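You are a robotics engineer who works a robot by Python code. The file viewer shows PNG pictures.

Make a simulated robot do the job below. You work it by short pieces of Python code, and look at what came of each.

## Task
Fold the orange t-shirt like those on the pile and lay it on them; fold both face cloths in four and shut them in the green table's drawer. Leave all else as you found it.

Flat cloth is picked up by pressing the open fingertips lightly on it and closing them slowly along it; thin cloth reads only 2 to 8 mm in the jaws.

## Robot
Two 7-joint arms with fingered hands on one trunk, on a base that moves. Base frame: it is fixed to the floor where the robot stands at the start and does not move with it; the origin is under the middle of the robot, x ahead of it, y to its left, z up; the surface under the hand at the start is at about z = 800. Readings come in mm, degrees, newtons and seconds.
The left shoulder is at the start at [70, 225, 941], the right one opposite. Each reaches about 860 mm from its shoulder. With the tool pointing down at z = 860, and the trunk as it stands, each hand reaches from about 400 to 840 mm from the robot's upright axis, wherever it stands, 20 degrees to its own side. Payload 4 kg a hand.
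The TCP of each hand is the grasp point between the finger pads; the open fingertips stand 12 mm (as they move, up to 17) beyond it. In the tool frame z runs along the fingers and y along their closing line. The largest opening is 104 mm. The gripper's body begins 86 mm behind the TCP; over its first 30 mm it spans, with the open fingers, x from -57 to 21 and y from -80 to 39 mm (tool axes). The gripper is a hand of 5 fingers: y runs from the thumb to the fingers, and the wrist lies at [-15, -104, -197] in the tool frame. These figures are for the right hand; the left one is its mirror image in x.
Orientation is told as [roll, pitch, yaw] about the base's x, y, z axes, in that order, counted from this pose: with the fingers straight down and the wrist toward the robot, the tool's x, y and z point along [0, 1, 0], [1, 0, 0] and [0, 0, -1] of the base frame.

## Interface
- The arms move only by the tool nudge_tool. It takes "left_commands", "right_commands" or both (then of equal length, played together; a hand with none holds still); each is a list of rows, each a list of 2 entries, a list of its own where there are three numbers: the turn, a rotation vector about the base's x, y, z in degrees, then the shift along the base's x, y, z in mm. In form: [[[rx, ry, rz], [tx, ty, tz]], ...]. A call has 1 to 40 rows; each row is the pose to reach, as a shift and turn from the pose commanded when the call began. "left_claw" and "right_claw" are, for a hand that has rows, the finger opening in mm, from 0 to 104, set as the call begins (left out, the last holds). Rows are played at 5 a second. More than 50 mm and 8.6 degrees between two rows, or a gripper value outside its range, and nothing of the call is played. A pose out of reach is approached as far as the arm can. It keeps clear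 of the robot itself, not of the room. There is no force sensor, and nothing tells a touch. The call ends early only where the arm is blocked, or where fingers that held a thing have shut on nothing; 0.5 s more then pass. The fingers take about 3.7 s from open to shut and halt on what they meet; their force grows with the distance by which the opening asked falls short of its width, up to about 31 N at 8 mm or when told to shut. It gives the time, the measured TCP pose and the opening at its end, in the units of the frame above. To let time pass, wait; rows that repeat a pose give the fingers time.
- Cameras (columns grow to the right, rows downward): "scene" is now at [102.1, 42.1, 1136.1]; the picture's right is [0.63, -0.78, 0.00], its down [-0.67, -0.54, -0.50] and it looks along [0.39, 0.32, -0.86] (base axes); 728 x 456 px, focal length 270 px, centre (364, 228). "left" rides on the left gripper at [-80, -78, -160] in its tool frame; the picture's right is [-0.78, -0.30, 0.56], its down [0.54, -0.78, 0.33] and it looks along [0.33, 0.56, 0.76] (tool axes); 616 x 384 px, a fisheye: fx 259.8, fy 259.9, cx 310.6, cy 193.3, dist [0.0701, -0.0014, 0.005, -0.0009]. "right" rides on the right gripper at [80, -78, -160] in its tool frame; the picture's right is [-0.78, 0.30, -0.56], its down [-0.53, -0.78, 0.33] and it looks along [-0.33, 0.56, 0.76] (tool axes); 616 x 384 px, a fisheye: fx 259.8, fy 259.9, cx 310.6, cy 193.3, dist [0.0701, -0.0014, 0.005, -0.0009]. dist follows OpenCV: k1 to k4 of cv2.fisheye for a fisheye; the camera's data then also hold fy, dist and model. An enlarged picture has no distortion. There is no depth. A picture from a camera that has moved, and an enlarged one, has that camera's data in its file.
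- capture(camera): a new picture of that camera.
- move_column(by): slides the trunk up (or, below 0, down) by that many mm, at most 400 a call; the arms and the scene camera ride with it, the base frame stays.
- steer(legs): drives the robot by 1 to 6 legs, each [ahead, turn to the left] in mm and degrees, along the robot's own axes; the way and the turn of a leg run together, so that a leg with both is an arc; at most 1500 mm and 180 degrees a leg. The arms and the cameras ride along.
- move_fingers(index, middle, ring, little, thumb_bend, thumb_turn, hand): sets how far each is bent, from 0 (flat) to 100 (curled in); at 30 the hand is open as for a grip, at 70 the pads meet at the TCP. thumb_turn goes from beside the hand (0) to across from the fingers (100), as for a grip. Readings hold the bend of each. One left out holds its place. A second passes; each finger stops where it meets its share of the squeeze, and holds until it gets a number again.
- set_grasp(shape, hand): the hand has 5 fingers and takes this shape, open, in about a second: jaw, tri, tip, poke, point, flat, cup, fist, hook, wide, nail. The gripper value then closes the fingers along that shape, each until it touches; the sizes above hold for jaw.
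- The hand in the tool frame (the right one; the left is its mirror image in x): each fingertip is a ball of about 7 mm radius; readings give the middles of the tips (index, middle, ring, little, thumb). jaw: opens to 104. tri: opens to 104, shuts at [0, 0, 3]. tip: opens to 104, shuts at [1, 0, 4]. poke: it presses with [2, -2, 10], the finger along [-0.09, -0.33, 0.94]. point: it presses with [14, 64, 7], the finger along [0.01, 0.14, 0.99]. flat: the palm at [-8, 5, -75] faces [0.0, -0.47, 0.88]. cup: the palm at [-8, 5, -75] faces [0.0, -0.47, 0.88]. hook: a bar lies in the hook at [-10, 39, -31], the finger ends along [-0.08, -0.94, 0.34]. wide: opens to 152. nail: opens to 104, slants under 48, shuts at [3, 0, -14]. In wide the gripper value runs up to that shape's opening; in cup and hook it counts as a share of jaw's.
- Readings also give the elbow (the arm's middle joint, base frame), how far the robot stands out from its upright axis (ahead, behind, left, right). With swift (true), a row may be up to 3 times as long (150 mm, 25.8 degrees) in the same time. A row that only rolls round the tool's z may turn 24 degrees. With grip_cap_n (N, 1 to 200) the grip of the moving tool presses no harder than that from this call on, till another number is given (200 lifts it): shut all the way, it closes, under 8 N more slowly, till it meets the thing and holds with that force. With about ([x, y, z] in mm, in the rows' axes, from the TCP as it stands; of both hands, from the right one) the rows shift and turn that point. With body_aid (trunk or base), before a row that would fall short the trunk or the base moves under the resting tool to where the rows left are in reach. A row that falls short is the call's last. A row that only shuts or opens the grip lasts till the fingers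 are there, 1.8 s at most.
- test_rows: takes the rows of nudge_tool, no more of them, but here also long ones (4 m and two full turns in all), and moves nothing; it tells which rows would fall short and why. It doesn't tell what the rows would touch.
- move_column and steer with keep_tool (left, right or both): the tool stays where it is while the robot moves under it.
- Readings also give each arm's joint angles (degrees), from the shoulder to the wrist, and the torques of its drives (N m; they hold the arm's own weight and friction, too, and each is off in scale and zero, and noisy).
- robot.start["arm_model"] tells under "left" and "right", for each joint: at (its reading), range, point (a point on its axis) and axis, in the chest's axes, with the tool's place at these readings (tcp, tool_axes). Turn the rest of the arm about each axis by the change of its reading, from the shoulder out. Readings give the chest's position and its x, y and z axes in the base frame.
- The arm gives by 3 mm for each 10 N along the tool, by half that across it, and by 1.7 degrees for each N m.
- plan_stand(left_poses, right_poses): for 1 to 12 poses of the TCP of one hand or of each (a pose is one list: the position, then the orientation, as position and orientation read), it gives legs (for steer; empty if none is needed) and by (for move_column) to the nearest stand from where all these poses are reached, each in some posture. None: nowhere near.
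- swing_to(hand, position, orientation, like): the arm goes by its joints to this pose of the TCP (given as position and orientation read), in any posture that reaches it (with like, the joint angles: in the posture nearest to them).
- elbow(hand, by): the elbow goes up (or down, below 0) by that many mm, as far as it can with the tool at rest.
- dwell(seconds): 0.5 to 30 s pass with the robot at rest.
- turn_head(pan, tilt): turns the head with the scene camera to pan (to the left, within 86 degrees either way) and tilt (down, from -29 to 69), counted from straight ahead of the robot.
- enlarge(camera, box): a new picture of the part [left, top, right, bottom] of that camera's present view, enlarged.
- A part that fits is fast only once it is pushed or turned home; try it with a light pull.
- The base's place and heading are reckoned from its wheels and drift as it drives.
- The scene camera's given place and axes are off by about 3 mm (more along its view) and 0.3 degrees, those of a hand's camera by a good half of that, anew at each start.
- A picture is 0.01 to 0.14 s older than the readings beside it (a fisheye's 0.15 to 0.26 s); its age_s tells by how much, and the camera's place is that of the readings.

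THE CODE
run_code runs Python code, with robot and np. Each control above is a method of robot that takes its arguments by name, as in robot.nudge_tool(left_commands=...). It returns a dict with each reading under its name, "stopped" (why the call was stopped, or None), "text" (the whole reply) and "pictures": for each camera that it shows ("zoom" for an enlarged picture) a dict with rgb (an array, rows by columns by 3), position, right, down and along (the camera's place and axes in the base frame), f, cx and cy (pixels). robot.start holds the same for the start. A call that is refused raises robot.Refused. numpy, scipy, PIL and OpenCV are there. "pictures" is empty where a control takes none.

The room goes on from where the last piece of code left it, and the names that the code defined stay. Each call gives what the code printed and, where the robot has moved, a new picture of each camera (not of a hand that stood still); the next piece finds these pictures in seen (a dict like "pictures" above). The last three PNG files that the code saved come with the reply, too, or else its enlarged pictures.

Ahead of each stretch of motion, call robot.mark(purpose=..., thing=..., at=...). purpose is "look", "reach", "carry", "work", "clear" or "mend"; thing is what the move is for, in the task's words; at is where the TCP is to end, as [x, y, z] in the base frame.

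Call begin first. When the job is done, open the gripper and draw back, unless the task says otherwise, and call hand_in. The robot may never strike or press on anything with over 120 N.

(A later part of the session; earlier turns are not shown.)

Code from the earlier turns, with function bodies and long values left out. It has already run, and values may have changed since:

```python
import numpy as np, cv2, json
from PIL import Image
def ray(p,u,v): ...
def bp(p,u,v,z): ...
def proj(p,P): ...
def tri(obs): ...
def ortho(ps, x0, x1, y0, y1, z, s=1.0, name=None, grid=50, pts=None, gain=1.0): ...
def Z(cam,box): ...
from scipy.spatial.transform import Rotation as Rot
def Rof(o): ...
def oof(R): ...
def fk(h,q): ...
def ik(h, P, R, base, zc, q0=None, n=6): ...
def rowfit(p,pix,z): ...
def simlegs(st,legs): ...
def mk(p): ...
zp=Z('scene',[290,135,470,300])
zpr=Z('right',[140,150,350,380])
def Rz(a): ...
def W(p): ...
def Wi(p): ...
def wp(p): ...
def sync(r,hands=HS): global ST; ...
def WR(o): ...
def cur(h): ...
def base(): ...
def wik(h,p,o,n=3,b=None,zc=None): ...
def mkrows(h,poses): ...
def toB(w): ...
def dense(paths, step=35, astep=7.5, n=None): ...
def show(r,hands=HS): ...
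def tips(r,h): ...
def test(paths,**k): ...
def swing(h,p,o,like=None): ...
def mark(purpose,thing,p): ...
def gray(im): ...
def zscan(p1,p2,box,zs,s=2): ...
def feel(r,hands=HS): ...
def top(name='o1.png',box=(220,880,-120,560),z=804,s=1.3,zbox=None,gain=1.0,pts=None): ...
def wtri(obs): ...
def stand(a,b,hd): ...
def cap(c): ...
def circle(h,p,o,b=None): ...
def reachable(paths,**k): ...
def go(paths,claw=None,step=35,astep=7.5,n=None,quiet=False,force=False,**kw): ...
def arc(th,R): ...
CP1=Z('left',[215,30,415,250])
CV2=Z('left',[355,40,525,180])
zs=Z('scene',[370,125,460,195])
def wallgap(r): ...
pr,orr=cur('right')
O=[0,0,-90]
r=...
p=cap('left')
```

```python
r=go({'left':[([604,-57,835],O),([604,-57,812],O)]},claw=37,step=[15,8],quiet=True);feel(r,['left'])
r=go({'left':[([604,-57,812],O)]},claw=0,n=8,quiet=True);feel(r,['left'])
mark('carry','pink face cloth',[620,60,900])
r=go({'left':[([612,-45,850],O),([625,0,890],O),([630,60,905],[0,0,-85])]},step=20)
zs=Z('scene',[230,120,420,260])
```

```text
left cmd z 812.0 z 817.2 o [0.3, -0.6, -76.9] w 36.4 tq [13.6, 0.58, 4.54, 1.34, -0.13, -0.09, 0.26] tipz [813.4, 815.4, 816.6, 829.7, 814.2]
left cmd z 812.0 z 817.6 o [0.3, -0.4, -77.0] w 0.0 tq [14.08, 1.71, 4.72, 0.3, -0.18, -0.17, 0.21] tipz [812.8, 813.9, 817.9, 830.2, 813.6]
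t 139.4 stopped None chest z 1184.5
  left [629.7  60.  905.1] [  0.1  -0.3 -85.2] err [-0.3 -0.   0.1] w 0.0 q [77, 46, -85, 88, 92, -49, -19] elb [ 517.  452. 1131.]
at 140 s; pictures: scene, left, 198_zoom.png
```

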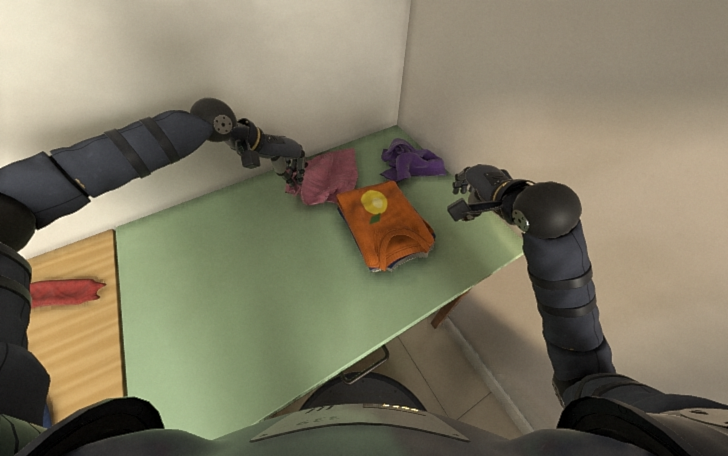

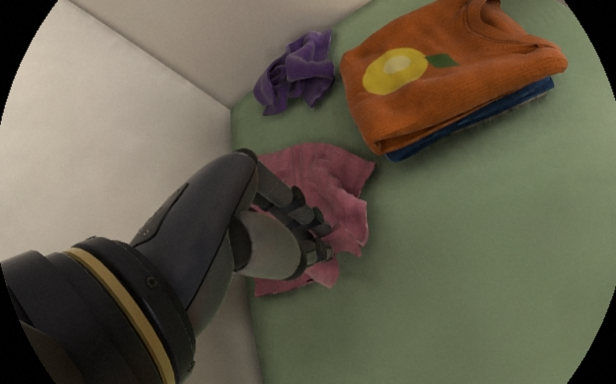

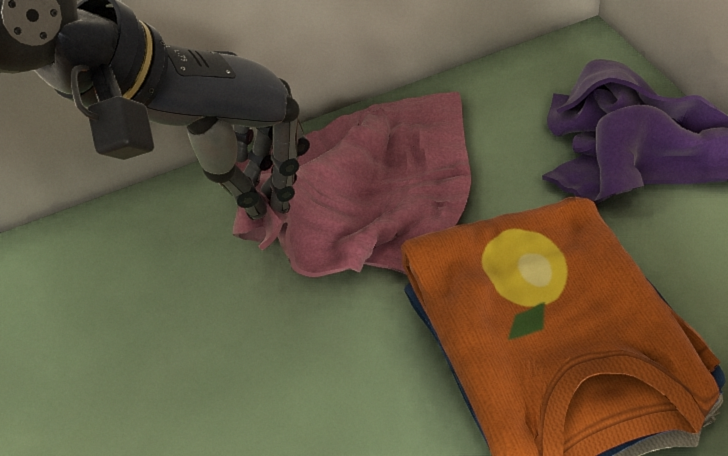

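```python
mark('carry','pink face cloth',[627,382,905])
r=robot.steer(legs=[[0,30]]);sync(r);show(r);print(wallgap(r),r['robot x, y, heading'])
zs=top('o1.png',box=(200,850,-60,540),z=806,s=1.4)
```

```text
t 141.9 stopped None chest z 1184.5
  left [625.  384.  904.7] [  0.   -0.2 -54.6] err [0. 0. 0.] w 0.0 q [77, 46, -85, 88, 92, -49, -18] elb [ 331.  666. 1131.]
  right [520.5   9.  949.6] [  0.  -15.2   4.8] err [0. 0. 0.] w 45.0 q [13, 24, -10, 135, 15, -90, 21] elb [ 186. -139.  893.]
241.0 [-27.5, 215.2, 13.4]
at 142 s; pictures: scene, right, left, o1.png
```

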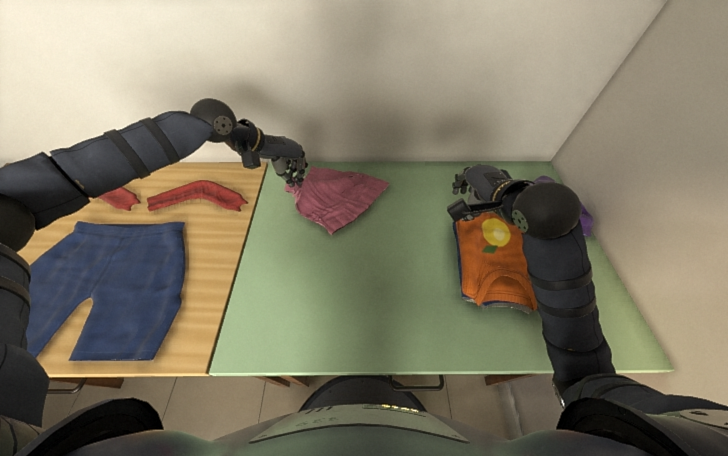

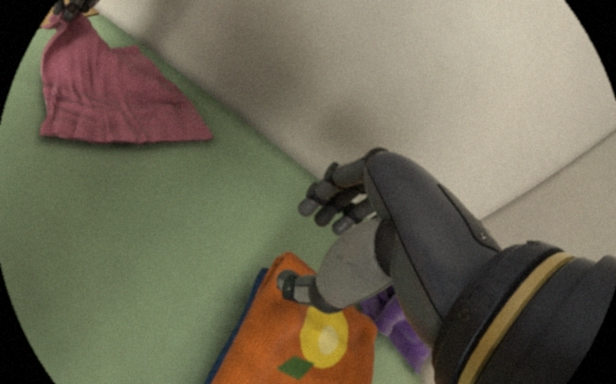

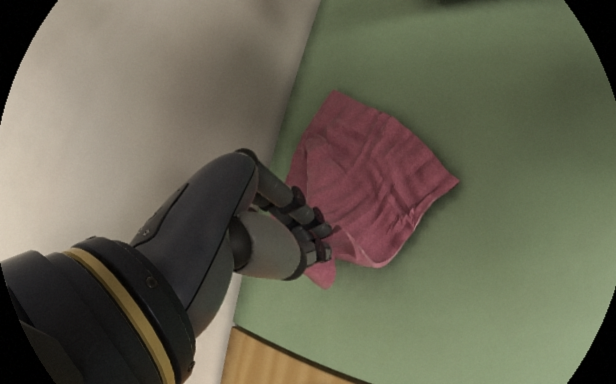

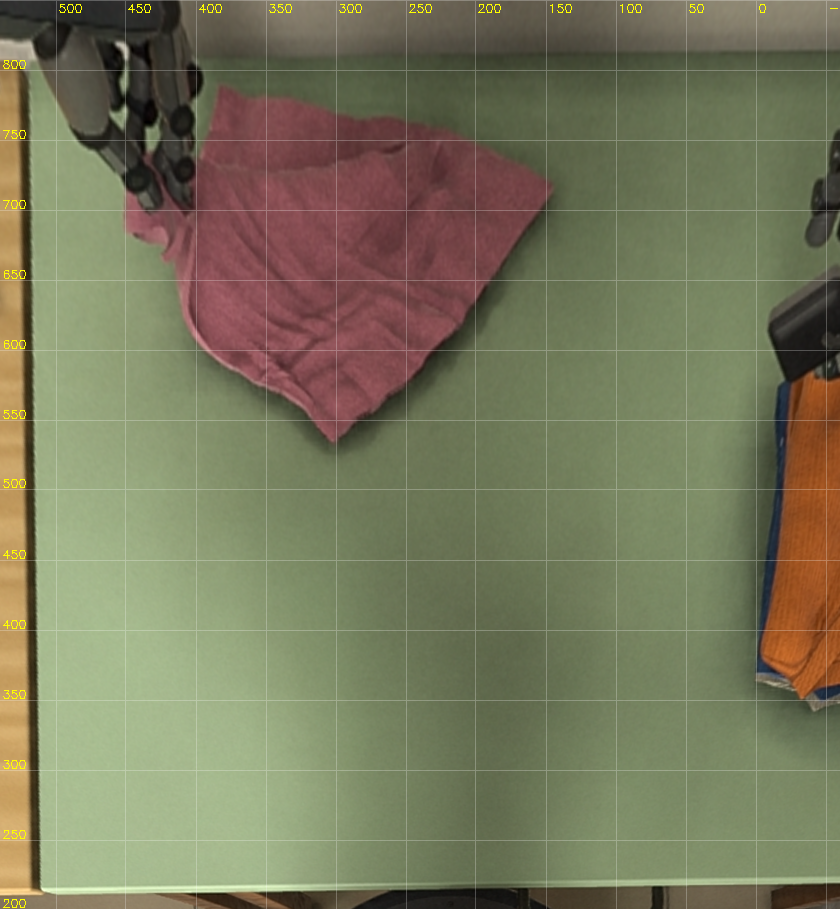

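```python
O=[0,0,15]
mark('reach','pink face cloth',[566,303,812])
r=go({'left':[([635,415,890],[0,0,-52]),([642,440,878],[0,0,-50])],'right':[([545,200,920],[0,-5,12]),([566,302,850],O)]},claw={'right':34},step=35)
p=cap('right')
ortho(wp(p),480,820,120,480,806,s=2.4,name='o1.png',pts=tips(r,'right'))
```

```text
t 144.4 stopped None chest z 1184.1
  left [641.7 439.7 877.7] [  0.2   0.1 -50.1] err [-0.3 -0.3 -0.3] w 0.0 q [73, 49, -84, 82, 94, -48, -24] elb [ 316.  678. 1120.]
  right [566.  301.3 850.4] [-0.1  0.1 15.1] err [-0.  -0.7  0.4] w 36.0 q [43, 1, -57, 90, 11, -86, 45] elb [331.   0. 949.]
at 144 s; pictures: scene, right, left, o1.png
```

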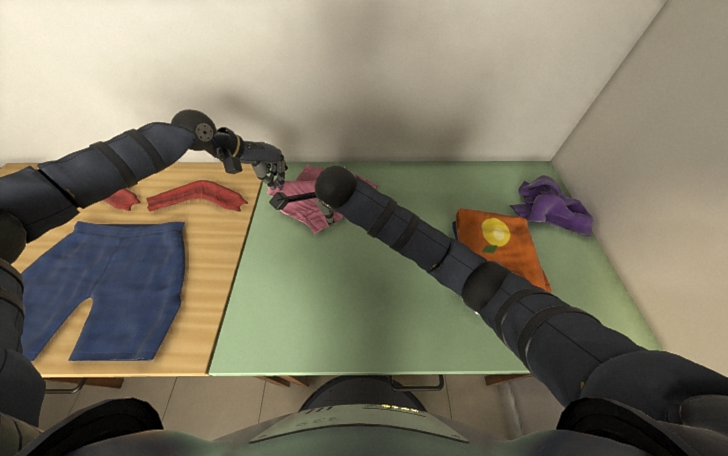

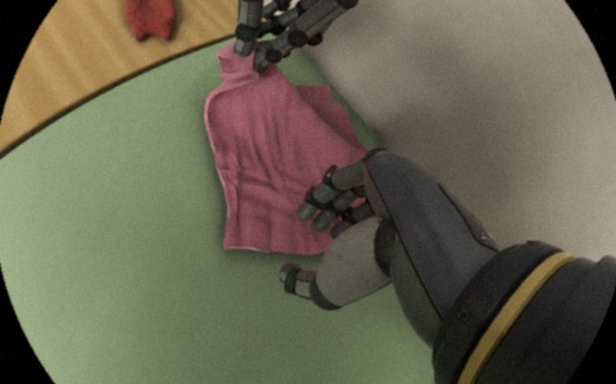

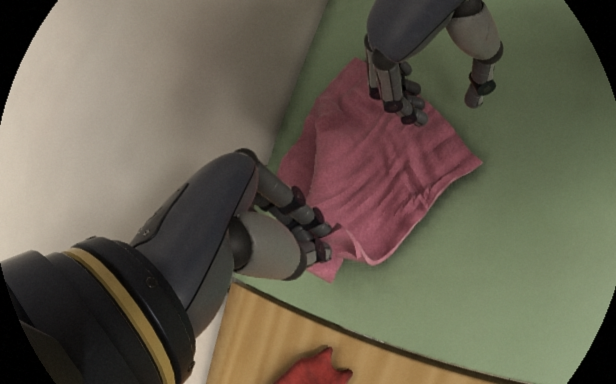

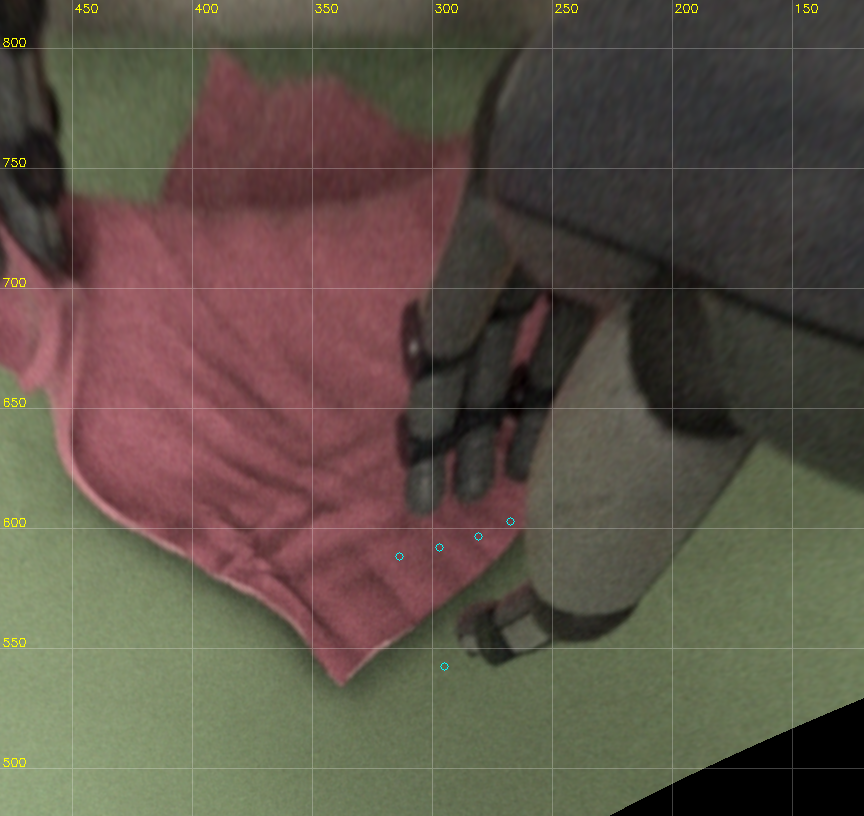

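```python
O=[0,0,8];d=Rz(8)@[1,0,0];p=np.array([570,341,813.])
mark('reach','pink face cloth',p)
r=go({'right':[(p+[0,0,22],O),(p,O)]},step=[25,8]);feel(r,['right'])
r=go({'right':[(p+12*d,O)]*2},claw=0,n=[5,3]);feel(r,['right'])
a=Z('right',[180,120,420,330])
```

```text
t 145.9 stopped None chest z 1184.0
  right [570.1 340.7 814.7] [-0.1  0.   7.8] err [ 0.1 -0.3  1.7] w 36.0 q [49, -3, -69, 79, 12, -82, 62] elb [351.  26. 974.]
right cmd z 813.0 z 814.7 o [-0.1, 0.0, 21.0] w 36.0 tq [12.64, -3.24, 3.62, 4.22, -0.42, 0.13, -0.24] tipz [810.7, 811.8, 813.4, 826.8, 812.2]
t 148.2 stopped None chest z 1184.5
  right [582.2 342.7 814.5] [-0.1  0.   7.8] err [0.4 0.  1.5] w 4.7 q [56, -2, -77, 76, 20, -78, 68] elb [ 374.   22. 1005.]
right cmd z 813.0 z 814.5 o [-0.1, 0.0, 21.0] w 4.7 tq [13.84, -2.8, 3.85, 2.9, -0.44, -0.02, -0.22] tipz [812.4, 811.2, 813.1, 826.5, 816.6]
at 148 s; pictures: scene, right, 212_zoom.png
```

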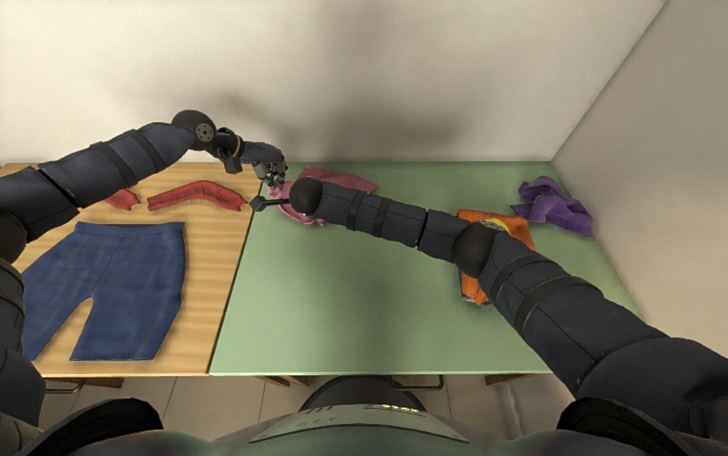

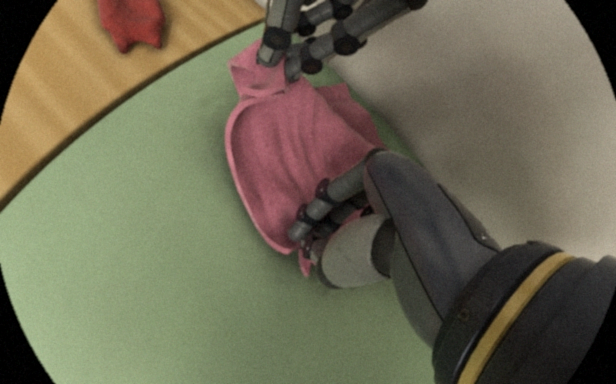

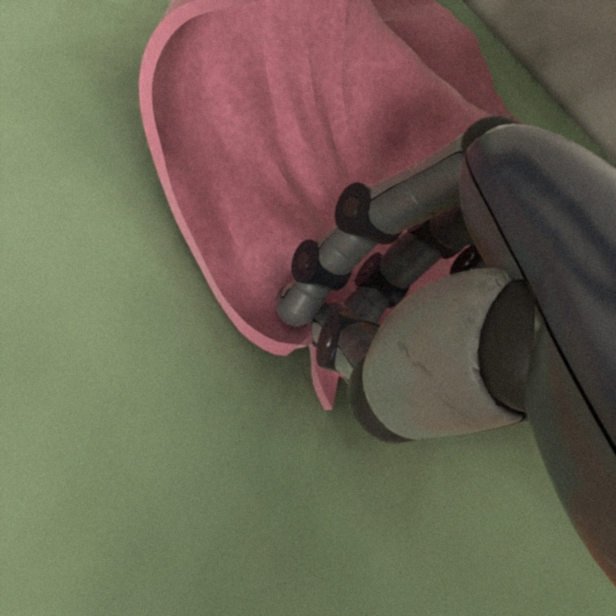

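```python
mark('work','pink face cloth',[450,160,1070])
r=go({'left':[([630,440,890],[0,0,-52]),([570,400,960],[0,0,-62]),([500,350,1030],[0,0,-72]),([450,325,1070],[0,0,-78])],
      'right':[([570,325,860],[0,0,10]),([530,255,955],[0,0,25]),([485,188,1030],[0,0,38]),([450,157,1070],[0,0,45])]},step=25)
a=Z('scene',[250,110,480,330]);b=Z('right',[100,60,420,384]);c=Z('left',[220,60,540,384])
```

```text
t 152.3 stopped None chest z 1184.9
  left [ 448.7  324.1 1070.2] [  0.2  -0.2 -78. ] err [-1.3 -0.9  0.2] w 0.0 q [92, 54, -76, 120, 106, -66, -12] elb [ 301.  699. 1195.]
  right [ 449.7  156.4 1070.5] [-0.1 -0.2 44.8] err [-0.3 -0.6  0.5] w 2.2 q [70, 36, -50, 129, 70, -93, 37] elb [ 363. -191. 1104.]
at 153 s; pictures: scene, right, left, 216_zoom.png, 217_zoom.png, 218_zoom.png
```

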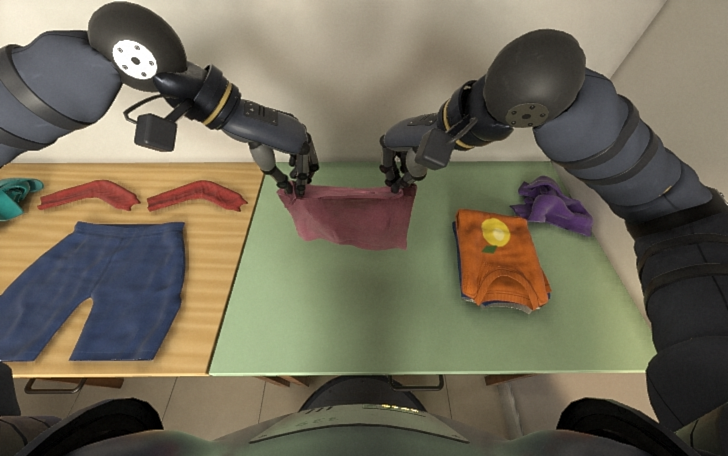

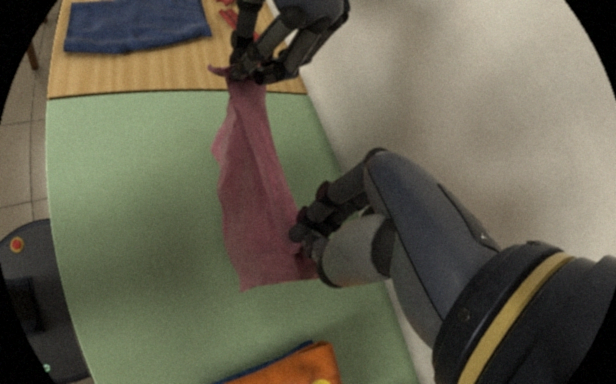

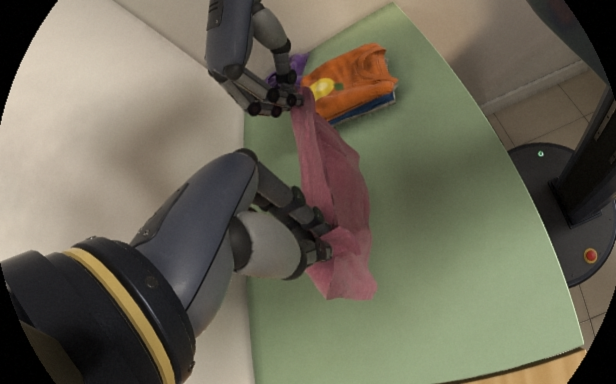

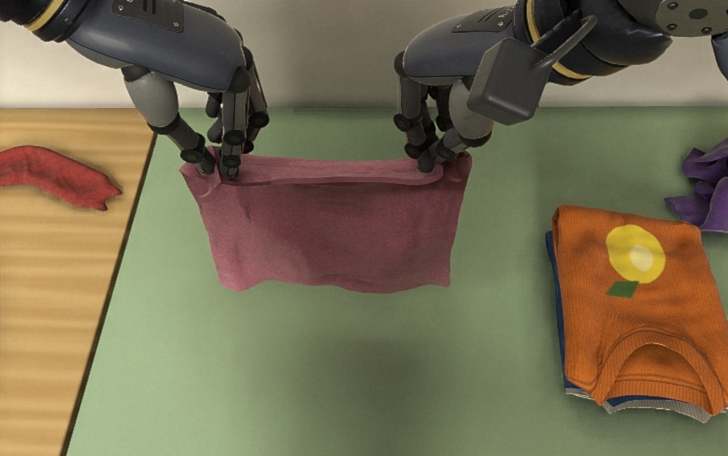

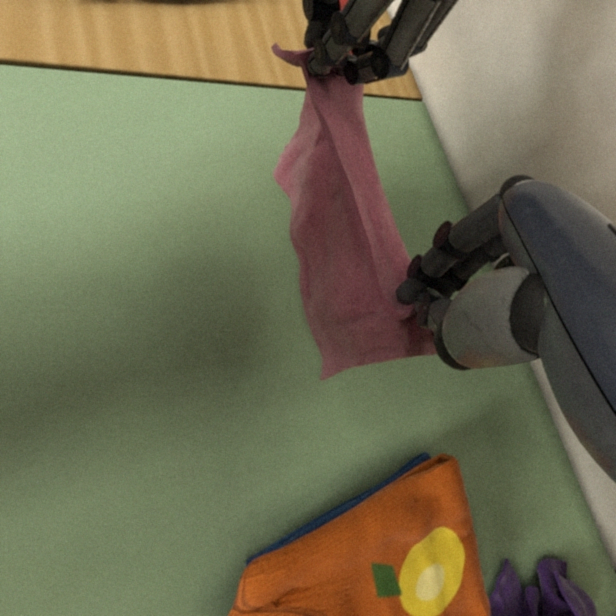

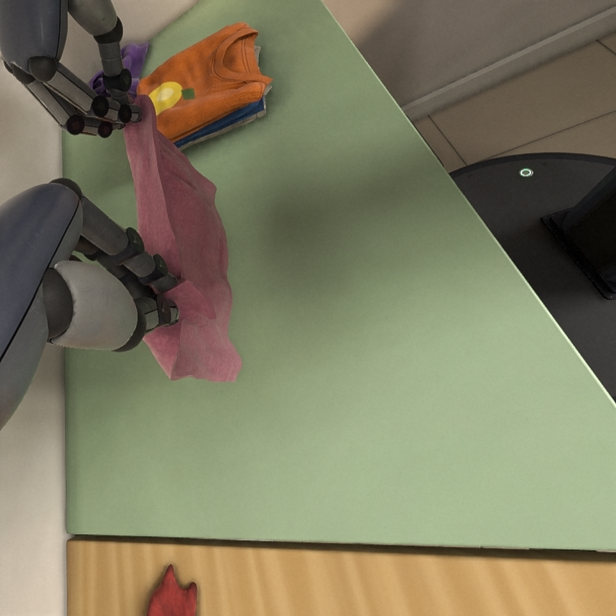

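```python
print('low R',wtri([(a,450,287),(b,321,379),(c,215,190)]))
print('low L',wtri([(a,222,288),(b,276,172),(c,236,381)]))
print('top L tip',wtri([(a,179,169),(b,272,46)]))
OLc=[0,0,-78];ORc=[0,0,45]
def both(u,v,z,hw=85,pl=0,pr=None,dz=0):
    Rt=Rot.from_euler('y',pl,degrees=True).as_matrix()
    return ([u,v+hw,z],Rt@Rof(OLc)),([u,v-hw,z+dz],Rt@Rof(ORc))
def pp(L): return {'left':[x[0] for x in L],'right':[x[1] for x in L]}
lay=pp([both(370,330,1070),both(330,355,1058),both(350,355,1030),both(400,355,990),both(470,355,945),both(540,355,905)])
print(reachable(lay,step=22))
```

```text
low R ([460.3, 120.4, 856.6], [3.5, 5.0, 1.7])
low L ([487.9, 367.2, 830.8], [16.1, 5.9, 17.2])
top L tip ([437.3, 353.0, 1052.1], [15.5, 15.5])
(True, 'every row is in reach\nleft fingertips at the last pose, as now bent (base frame): [[423.0, 542.0, 900.0], [438.0, 550.0, 901.0], [450.0, 563.0, 905.0], [465.0, 568.0, 917.0], [421.0, 559.0, 901.0]]\nright fingertips at the last pose, as now bent (base frame): [[461.0, 392.0, 902.0], [482.0, 390.0, 900.0], [489.0, 373.0, 905.0], [502.0, 368.0, 917.0], [470.0, 386.0, 907.0]]')
at 156 s; pictures: scene
```

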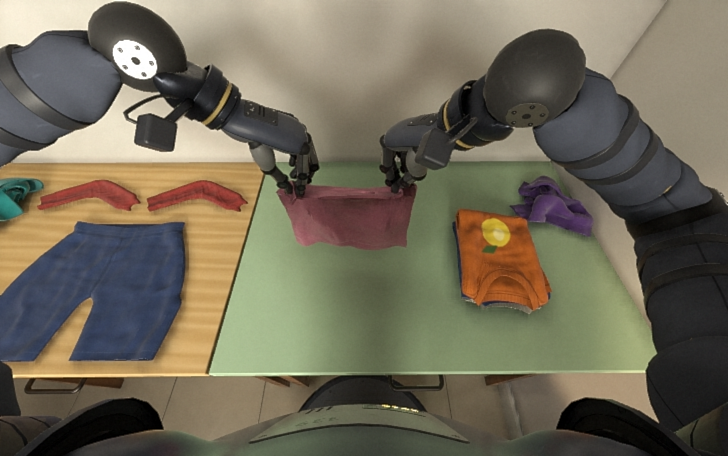

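```python
mark('work','pink face cloth',[540,270,905])
r=go(lay,step=[28,16,16,20,22,22])
zs=top('o1.png',box=(230,700,130,560),z=805,s=2)
```

```text
t 160.8 stopped None chest z 1183.8
  left [539.8 438.6 904.5] [ -0.1  -0.1 -77.9] err [-0.2 -1.4 -0.5] w 0.0 q [73, 59, -82, 97, 108, -58, -50] elb [ 273.  713. 1133.]
  right [539.9 270.8 905. ] [ 0.   0.  44.8] err [-0.1  0.8  0. ] w 2.2 q [67, 21, -77, 102, 49, -67, 35] elb [ 390. -110. 1066.]
at 161 s; pictures: scene, right, left, o1.png
```

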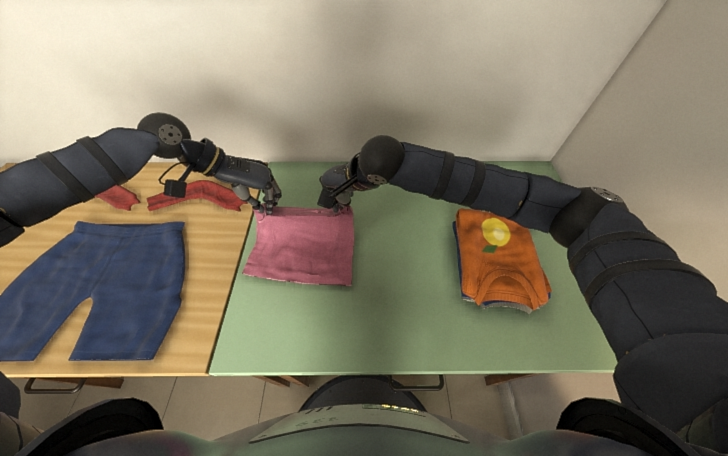

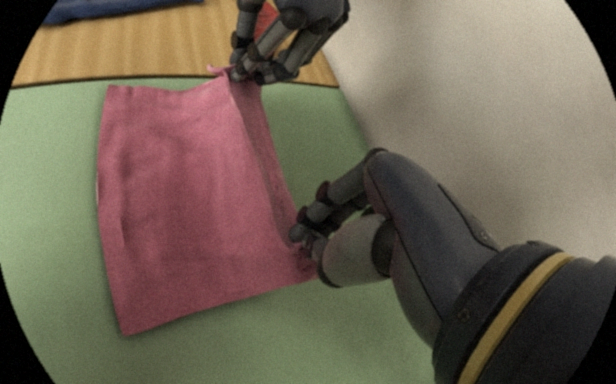

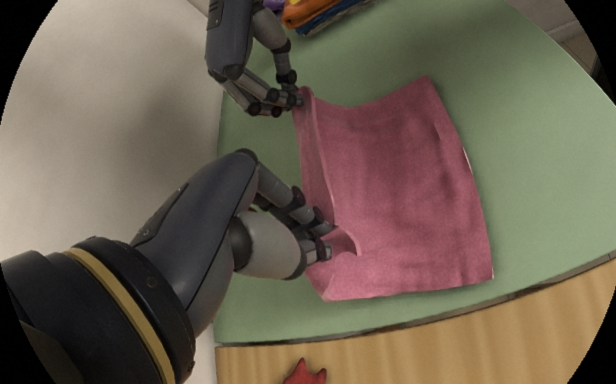

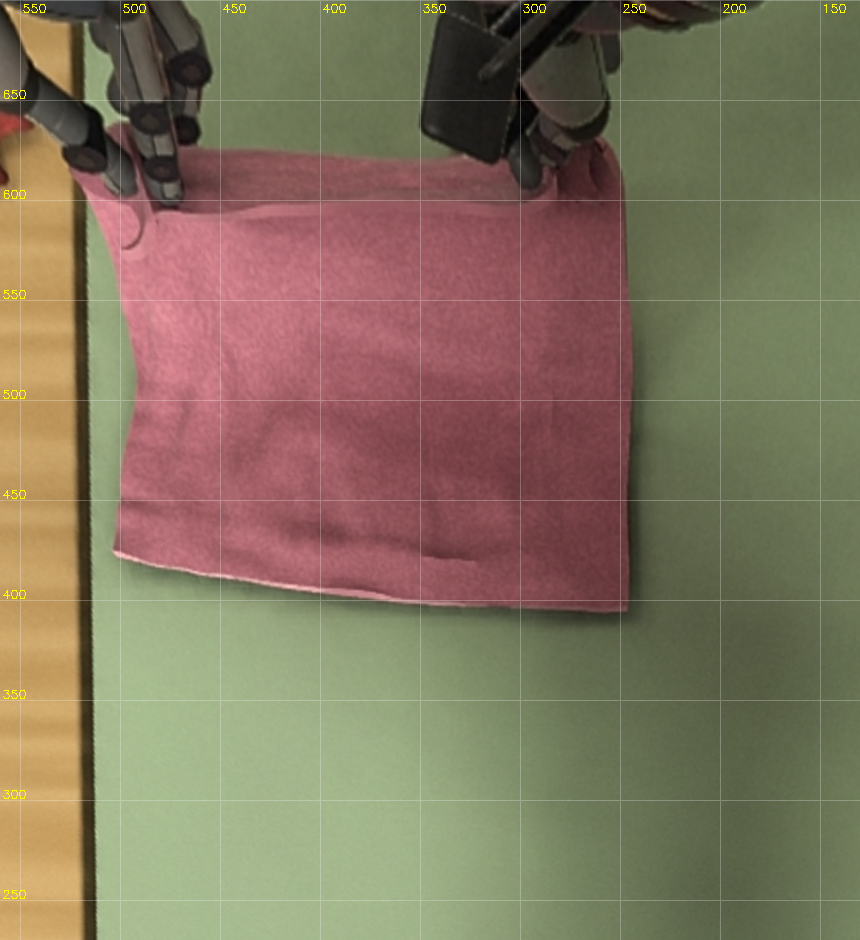

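```python
ortho(wp(cap('left')),330,620,200,540,805,s=2.5,name='o1.png')
ortho(wp(cap('right')),330,620,200,540,805,s=2.5,name='o2.png')
```

```text
at 161 s; pictures: o1.png, o2.png
```

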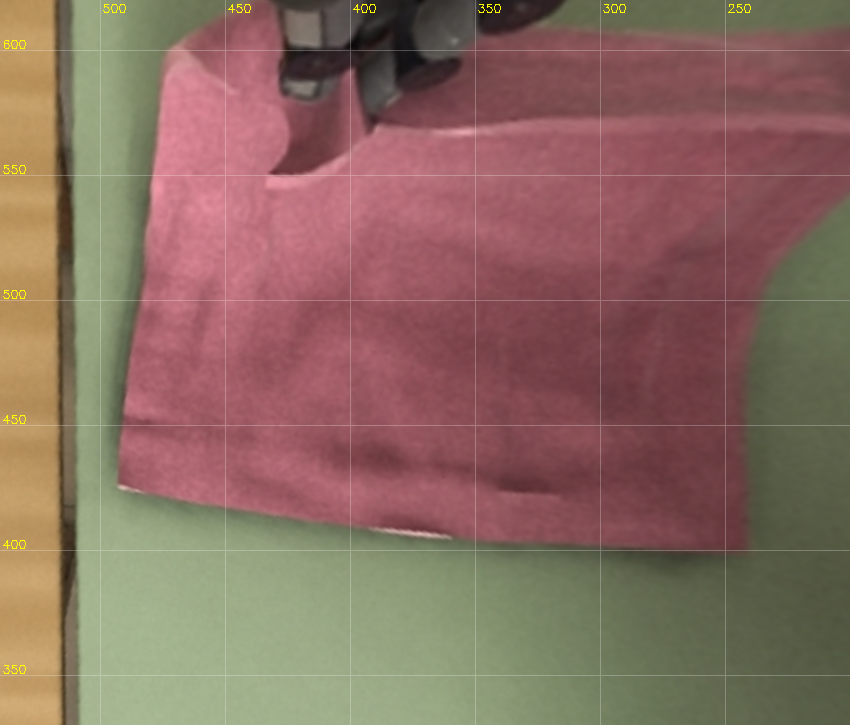

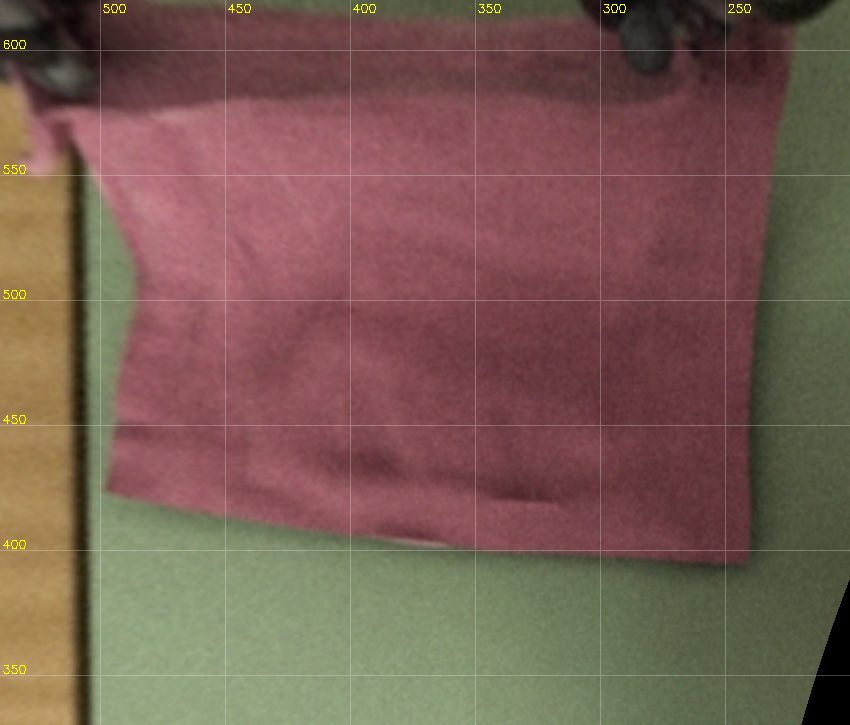

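```python
OL2=[0,0,-84];OR2=[0,0,39]
r=go({'left':[([520,440,905],OLc),([490,442,888],[0,0,-80]),([462,444,860],[0,0,-82]),([443,445,828],OL2)],
      'right':[([515,271,897],ORc),([485,272,880],[0,0,43]),([458,274,855],[0,0,41]),([439,275,828],OR2)]},step=14)
zs=top('o1.png',box=(330,620,200,540),z=810,s=2.5)
ortho(wp(cap('left')),330,620,200,540,810,s=2.5,name='o2.png')
ortho(wp(cap('right')),330,620,200,540,810,s=2.5,name='o3.png')
```

```text
t 163.6 stopped None chest z 1184.1
  left [442.9 444.1 828.7] [ -0.1  -0.1 -83.9] err [-0.1 -0.9  0.7] w 0.0 q [63, 68, -87, 110, 105, -48, -57] elb [ 221.  739. 1121.]
  right [438.5 274.8 828.4] [ 0.  -0.2 39. ] err [-0.5 -0.2  0.4] w 2.2 q [55, 22, -85, 116, 27, -73, 55] elb [ 357. -112. 1005.]
at 164 s; pictures: scene, right, left, o1.png, o2.png, o3.png
```

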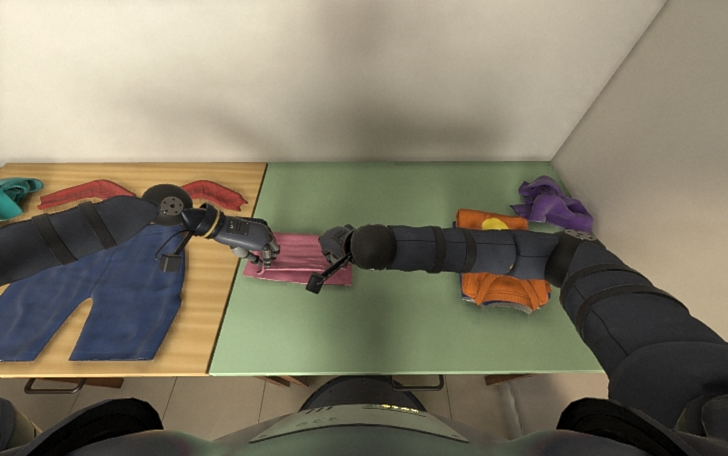

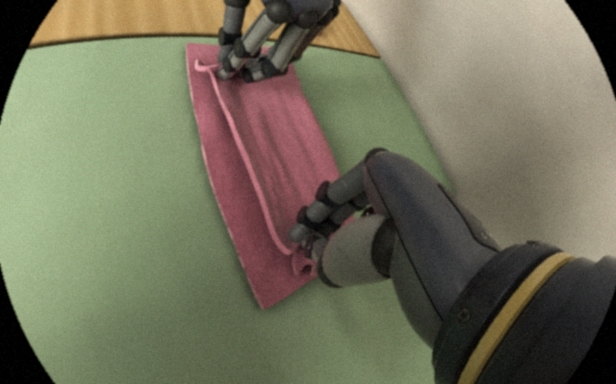

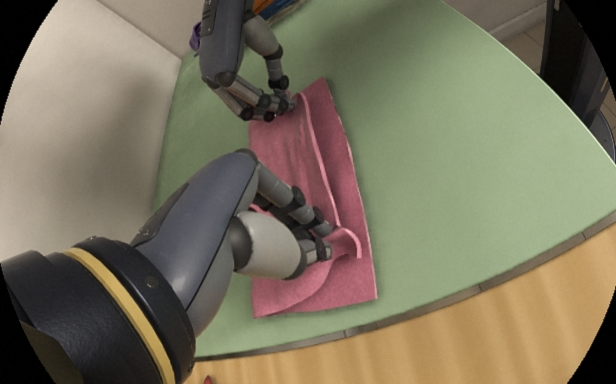

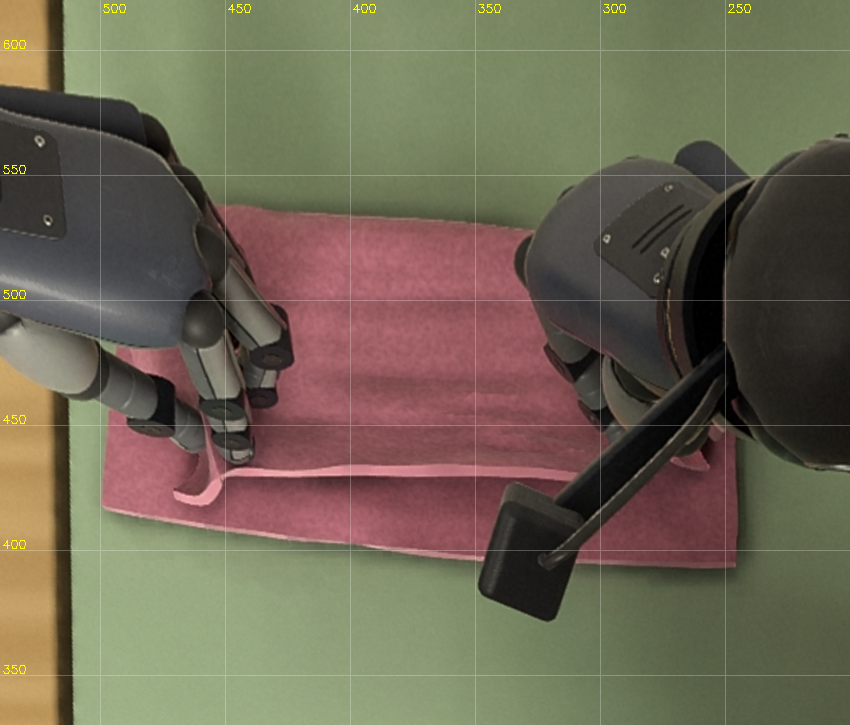

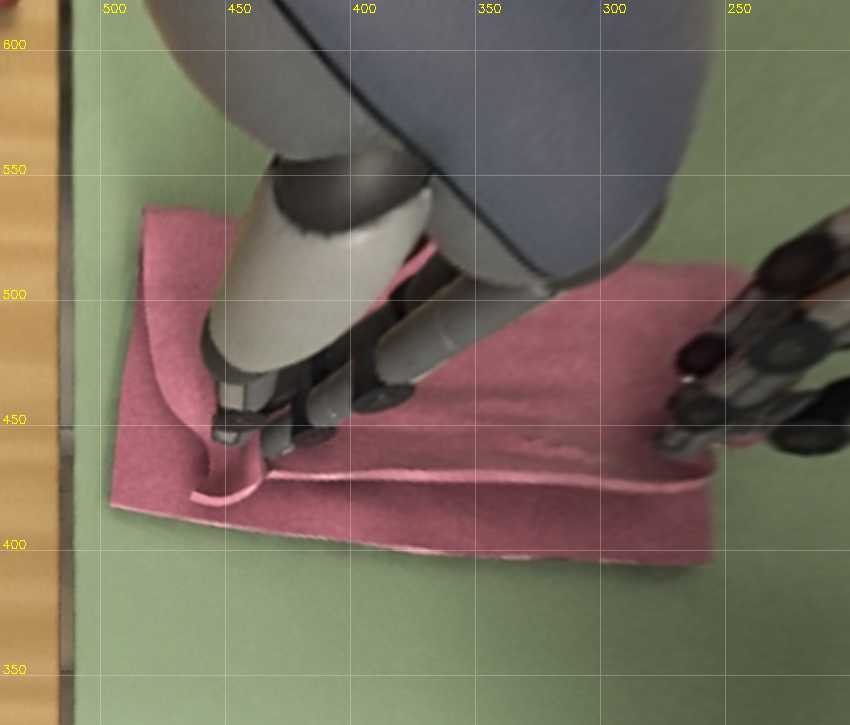

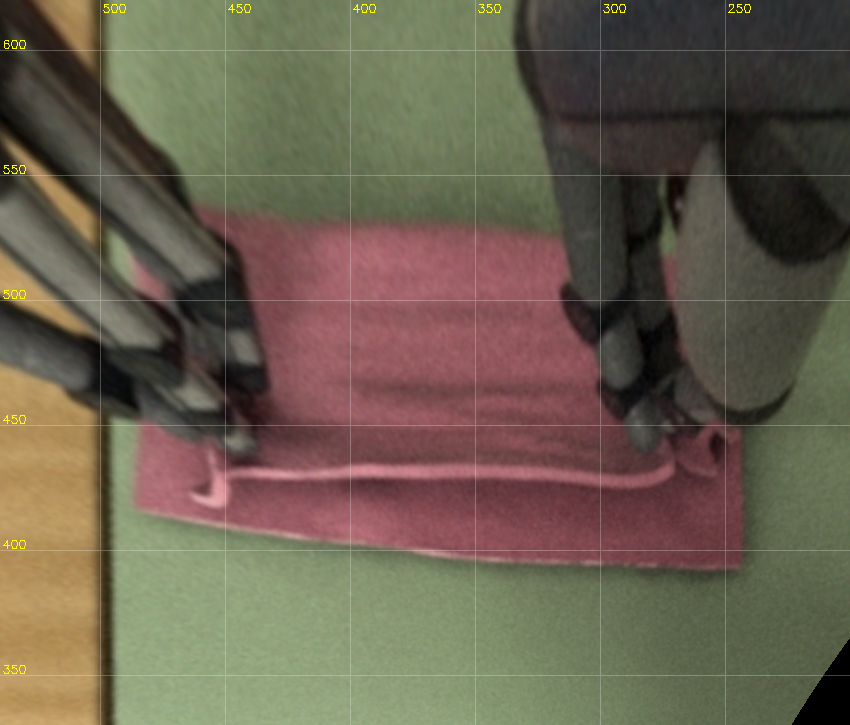

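```python
r=go({'left':[([442,447,823],OL2)],'right':[([430,274,823],OR2)]},step=6,quiet=True)
dl=Rz(-70)@[1,0,0];dr=Rz(39)@[1,0,0]
pl=np.array([442,447,0.]);pr=np.array([430,274,0.])
def zz(p,z): return np.array([p[0],p[1],z])
mark('clear','pink face cloth',[380,230,900])
r=go({'left':[(zz(pl-4*dl,827),[0,8,-84]),(zz(pl-12*dl,828),[0,12,-84]),(zz(pl-72*dl,828),[0,12,-84]),(zz(pl-80*dl,880),[0,6,-84])],
      'right':[(zz(pr-4*dr,827),[0,8,39]),(zz(pr-12*dr,828),[0,12,39]),(zz(pr-72*dr,828),[0,12,39]),(zz(pr-80*dr,880)+[10,-40,0],[0,6,50])]},claw=26,n=[3,2,4,2],step=30)
zs=top('o1.png',box=(330,620,200,540),z=810,s=2.5)
```

```text
t 167.2 stopped None chest z 1183.6
  left [414.9 522.3 879.8] [  0.2   5.9 -83.9] err [ 0.3  0.2 -0.2] w 26.6 q [69, 81, -85, 115, 107, -58, -60] elb [ 162.  763. 1160.]
  right [378.  183.8 879.6] [ 0.   5.8 49.9] err [ 0.1  0.2 -0.4] w 26.6 q [61, 39, -83, 135, 44, -75, 45] elb [ 336. -199. 1053.]
at 167 s; pictures: scene, right, left, o1.png
```

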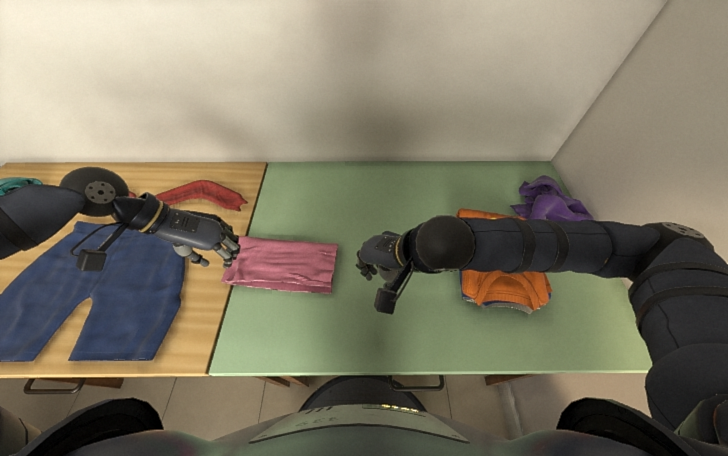

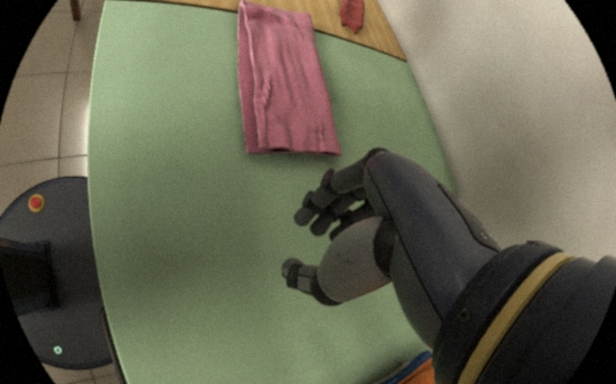

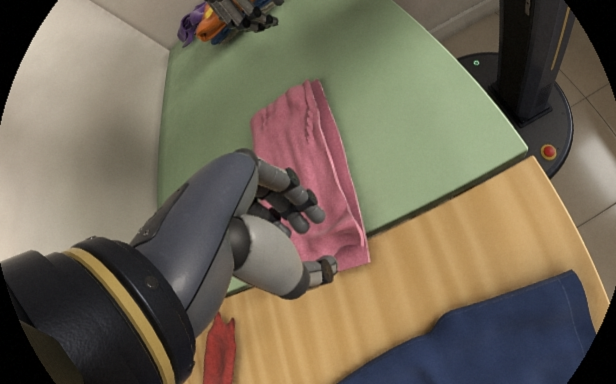

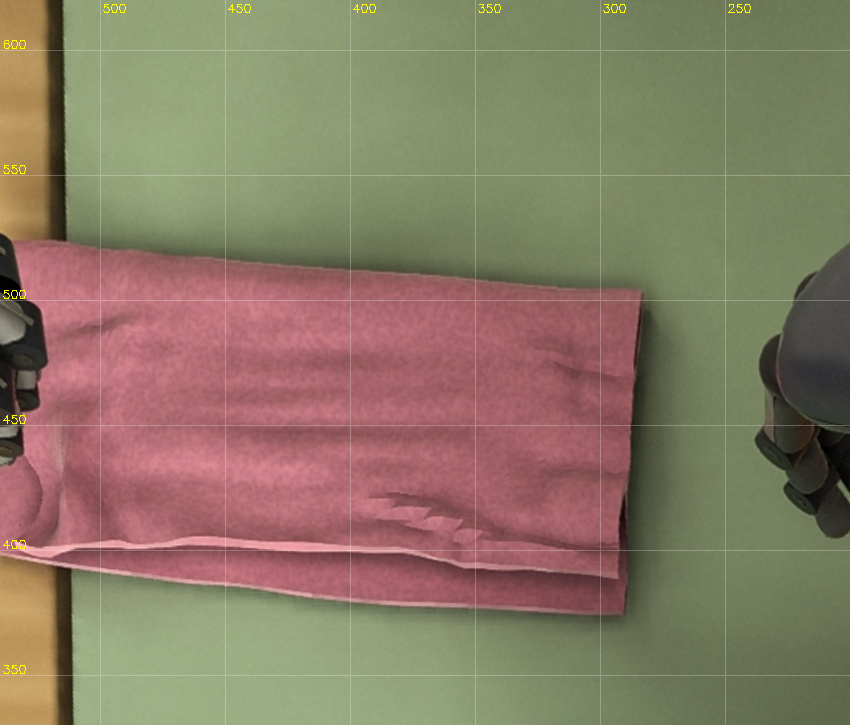

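```python
a=Z('scene',[210,220,350,305]);b=Z('right',[220,0,360,170]);c=Z('left',[230,60,400,290])
```

```text
at 167 s; pictures: 243_zoom.png, 244_zoom.png, 245_zoom.png
```

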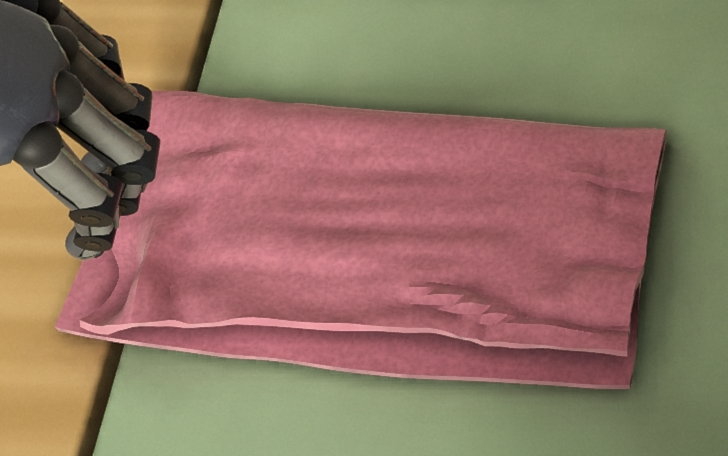

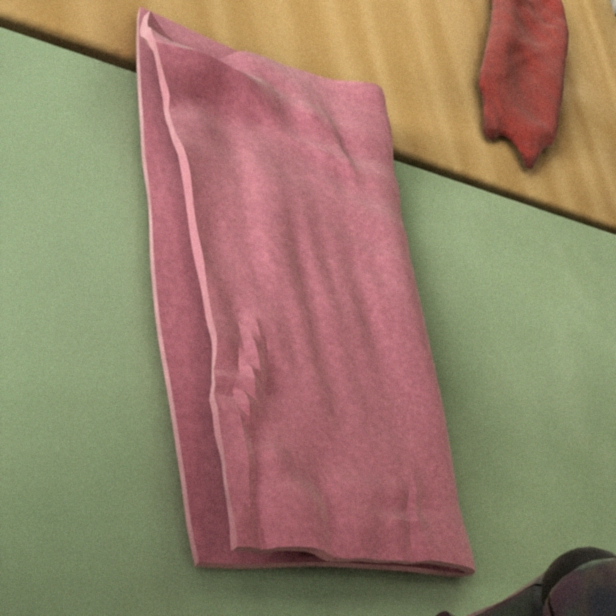

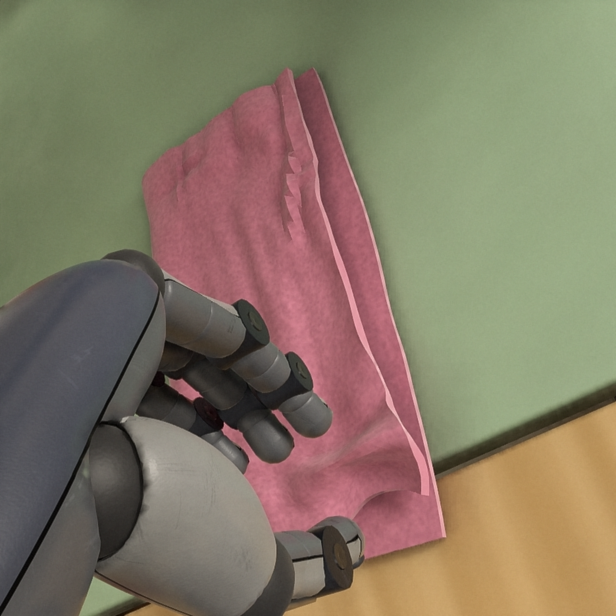

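```python
print('bot near R',wtri([(a,629,386),(b,196,564),(c,314,68)]))
print('top near R',wtri([(a,627,352),(b,233,546),(c,290,68)]))
print('fold R',wtri([(a,666,130),(b,474,570),(c,143,176)]))
print('bot near L',wtri([(a,56,327),(b,141,10),(c,444,537)]))
print('top near L',wtri([(a,80,323),(b,147,14),(c,426,494)]))
print('fold L',Wi(bp(b,380,85,812)))
print('seam',Wi(bp(c,np.array([436,600]),np.array([474,397]),801)).round(0),Wi(bp(b,np.array([10,600]),np.array([31,227]),801)).round(0))
```

```text
bot near R ([380.7, 289.4, 799.9], [3.1, 2.2, 1.8])
top near R ([390.9, 290.7, 811.3], [2.1, 1.6, 1.0])
fold R ([504.7, 280.5, 807.6], [2.8, 2.5, 0.9])
bot near L ([406.0, 543.2, 801.9], [5.3, 3.3, 2.6])
top near L ([403.1, 527.7, 812.2], [5.0, 3.2, 2.6])
fold L [524.29176656 536.26664328 812.        ]
seam [[401. 517. 801.]
 [334. 515. 801.]] [[351. 503. 801.]
 [694. 508. 801.]]
at 167 s; pictures: none, as the robot has not moved
```

```python
O=[0,0,-95]
mark('reach','pink face cloth',[441,412,814])
r=go({'left':[([432,440,870],[0,2,-92]),([441,412,845],O)]},claw=46,step=25,n=[4,3])
ortho(wp(cap('left')),330,620,240,580,808,s=2.5,name='o1.png',pts=tips(r,'left'))
ortho(wp(cap('right')),330,620,240,580,808,s=2.5,name='o2.png',pts=tips(r,'left'))
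print(tips(r,'left'))
```

```text
t 169.2 stopped None chest z 1185.1
  left [441.  411.7 845.4] [ -0.2   0.1 -94.8] err [-0.  -0.3  0.4] w 44.6 q [66, 63, -87, 109, 106, -55, -61] elb [ 250.  725. 1118.]
[[432.4 382.4 842.2]
 [449.9 380.6 841.6]
 [466.1 378.4 844.6]
 [481.5 377.  856.6]
 [444.1 442.7 843.1]]
at 169 s; pictures: scene, left, o1.png, o2.png
```

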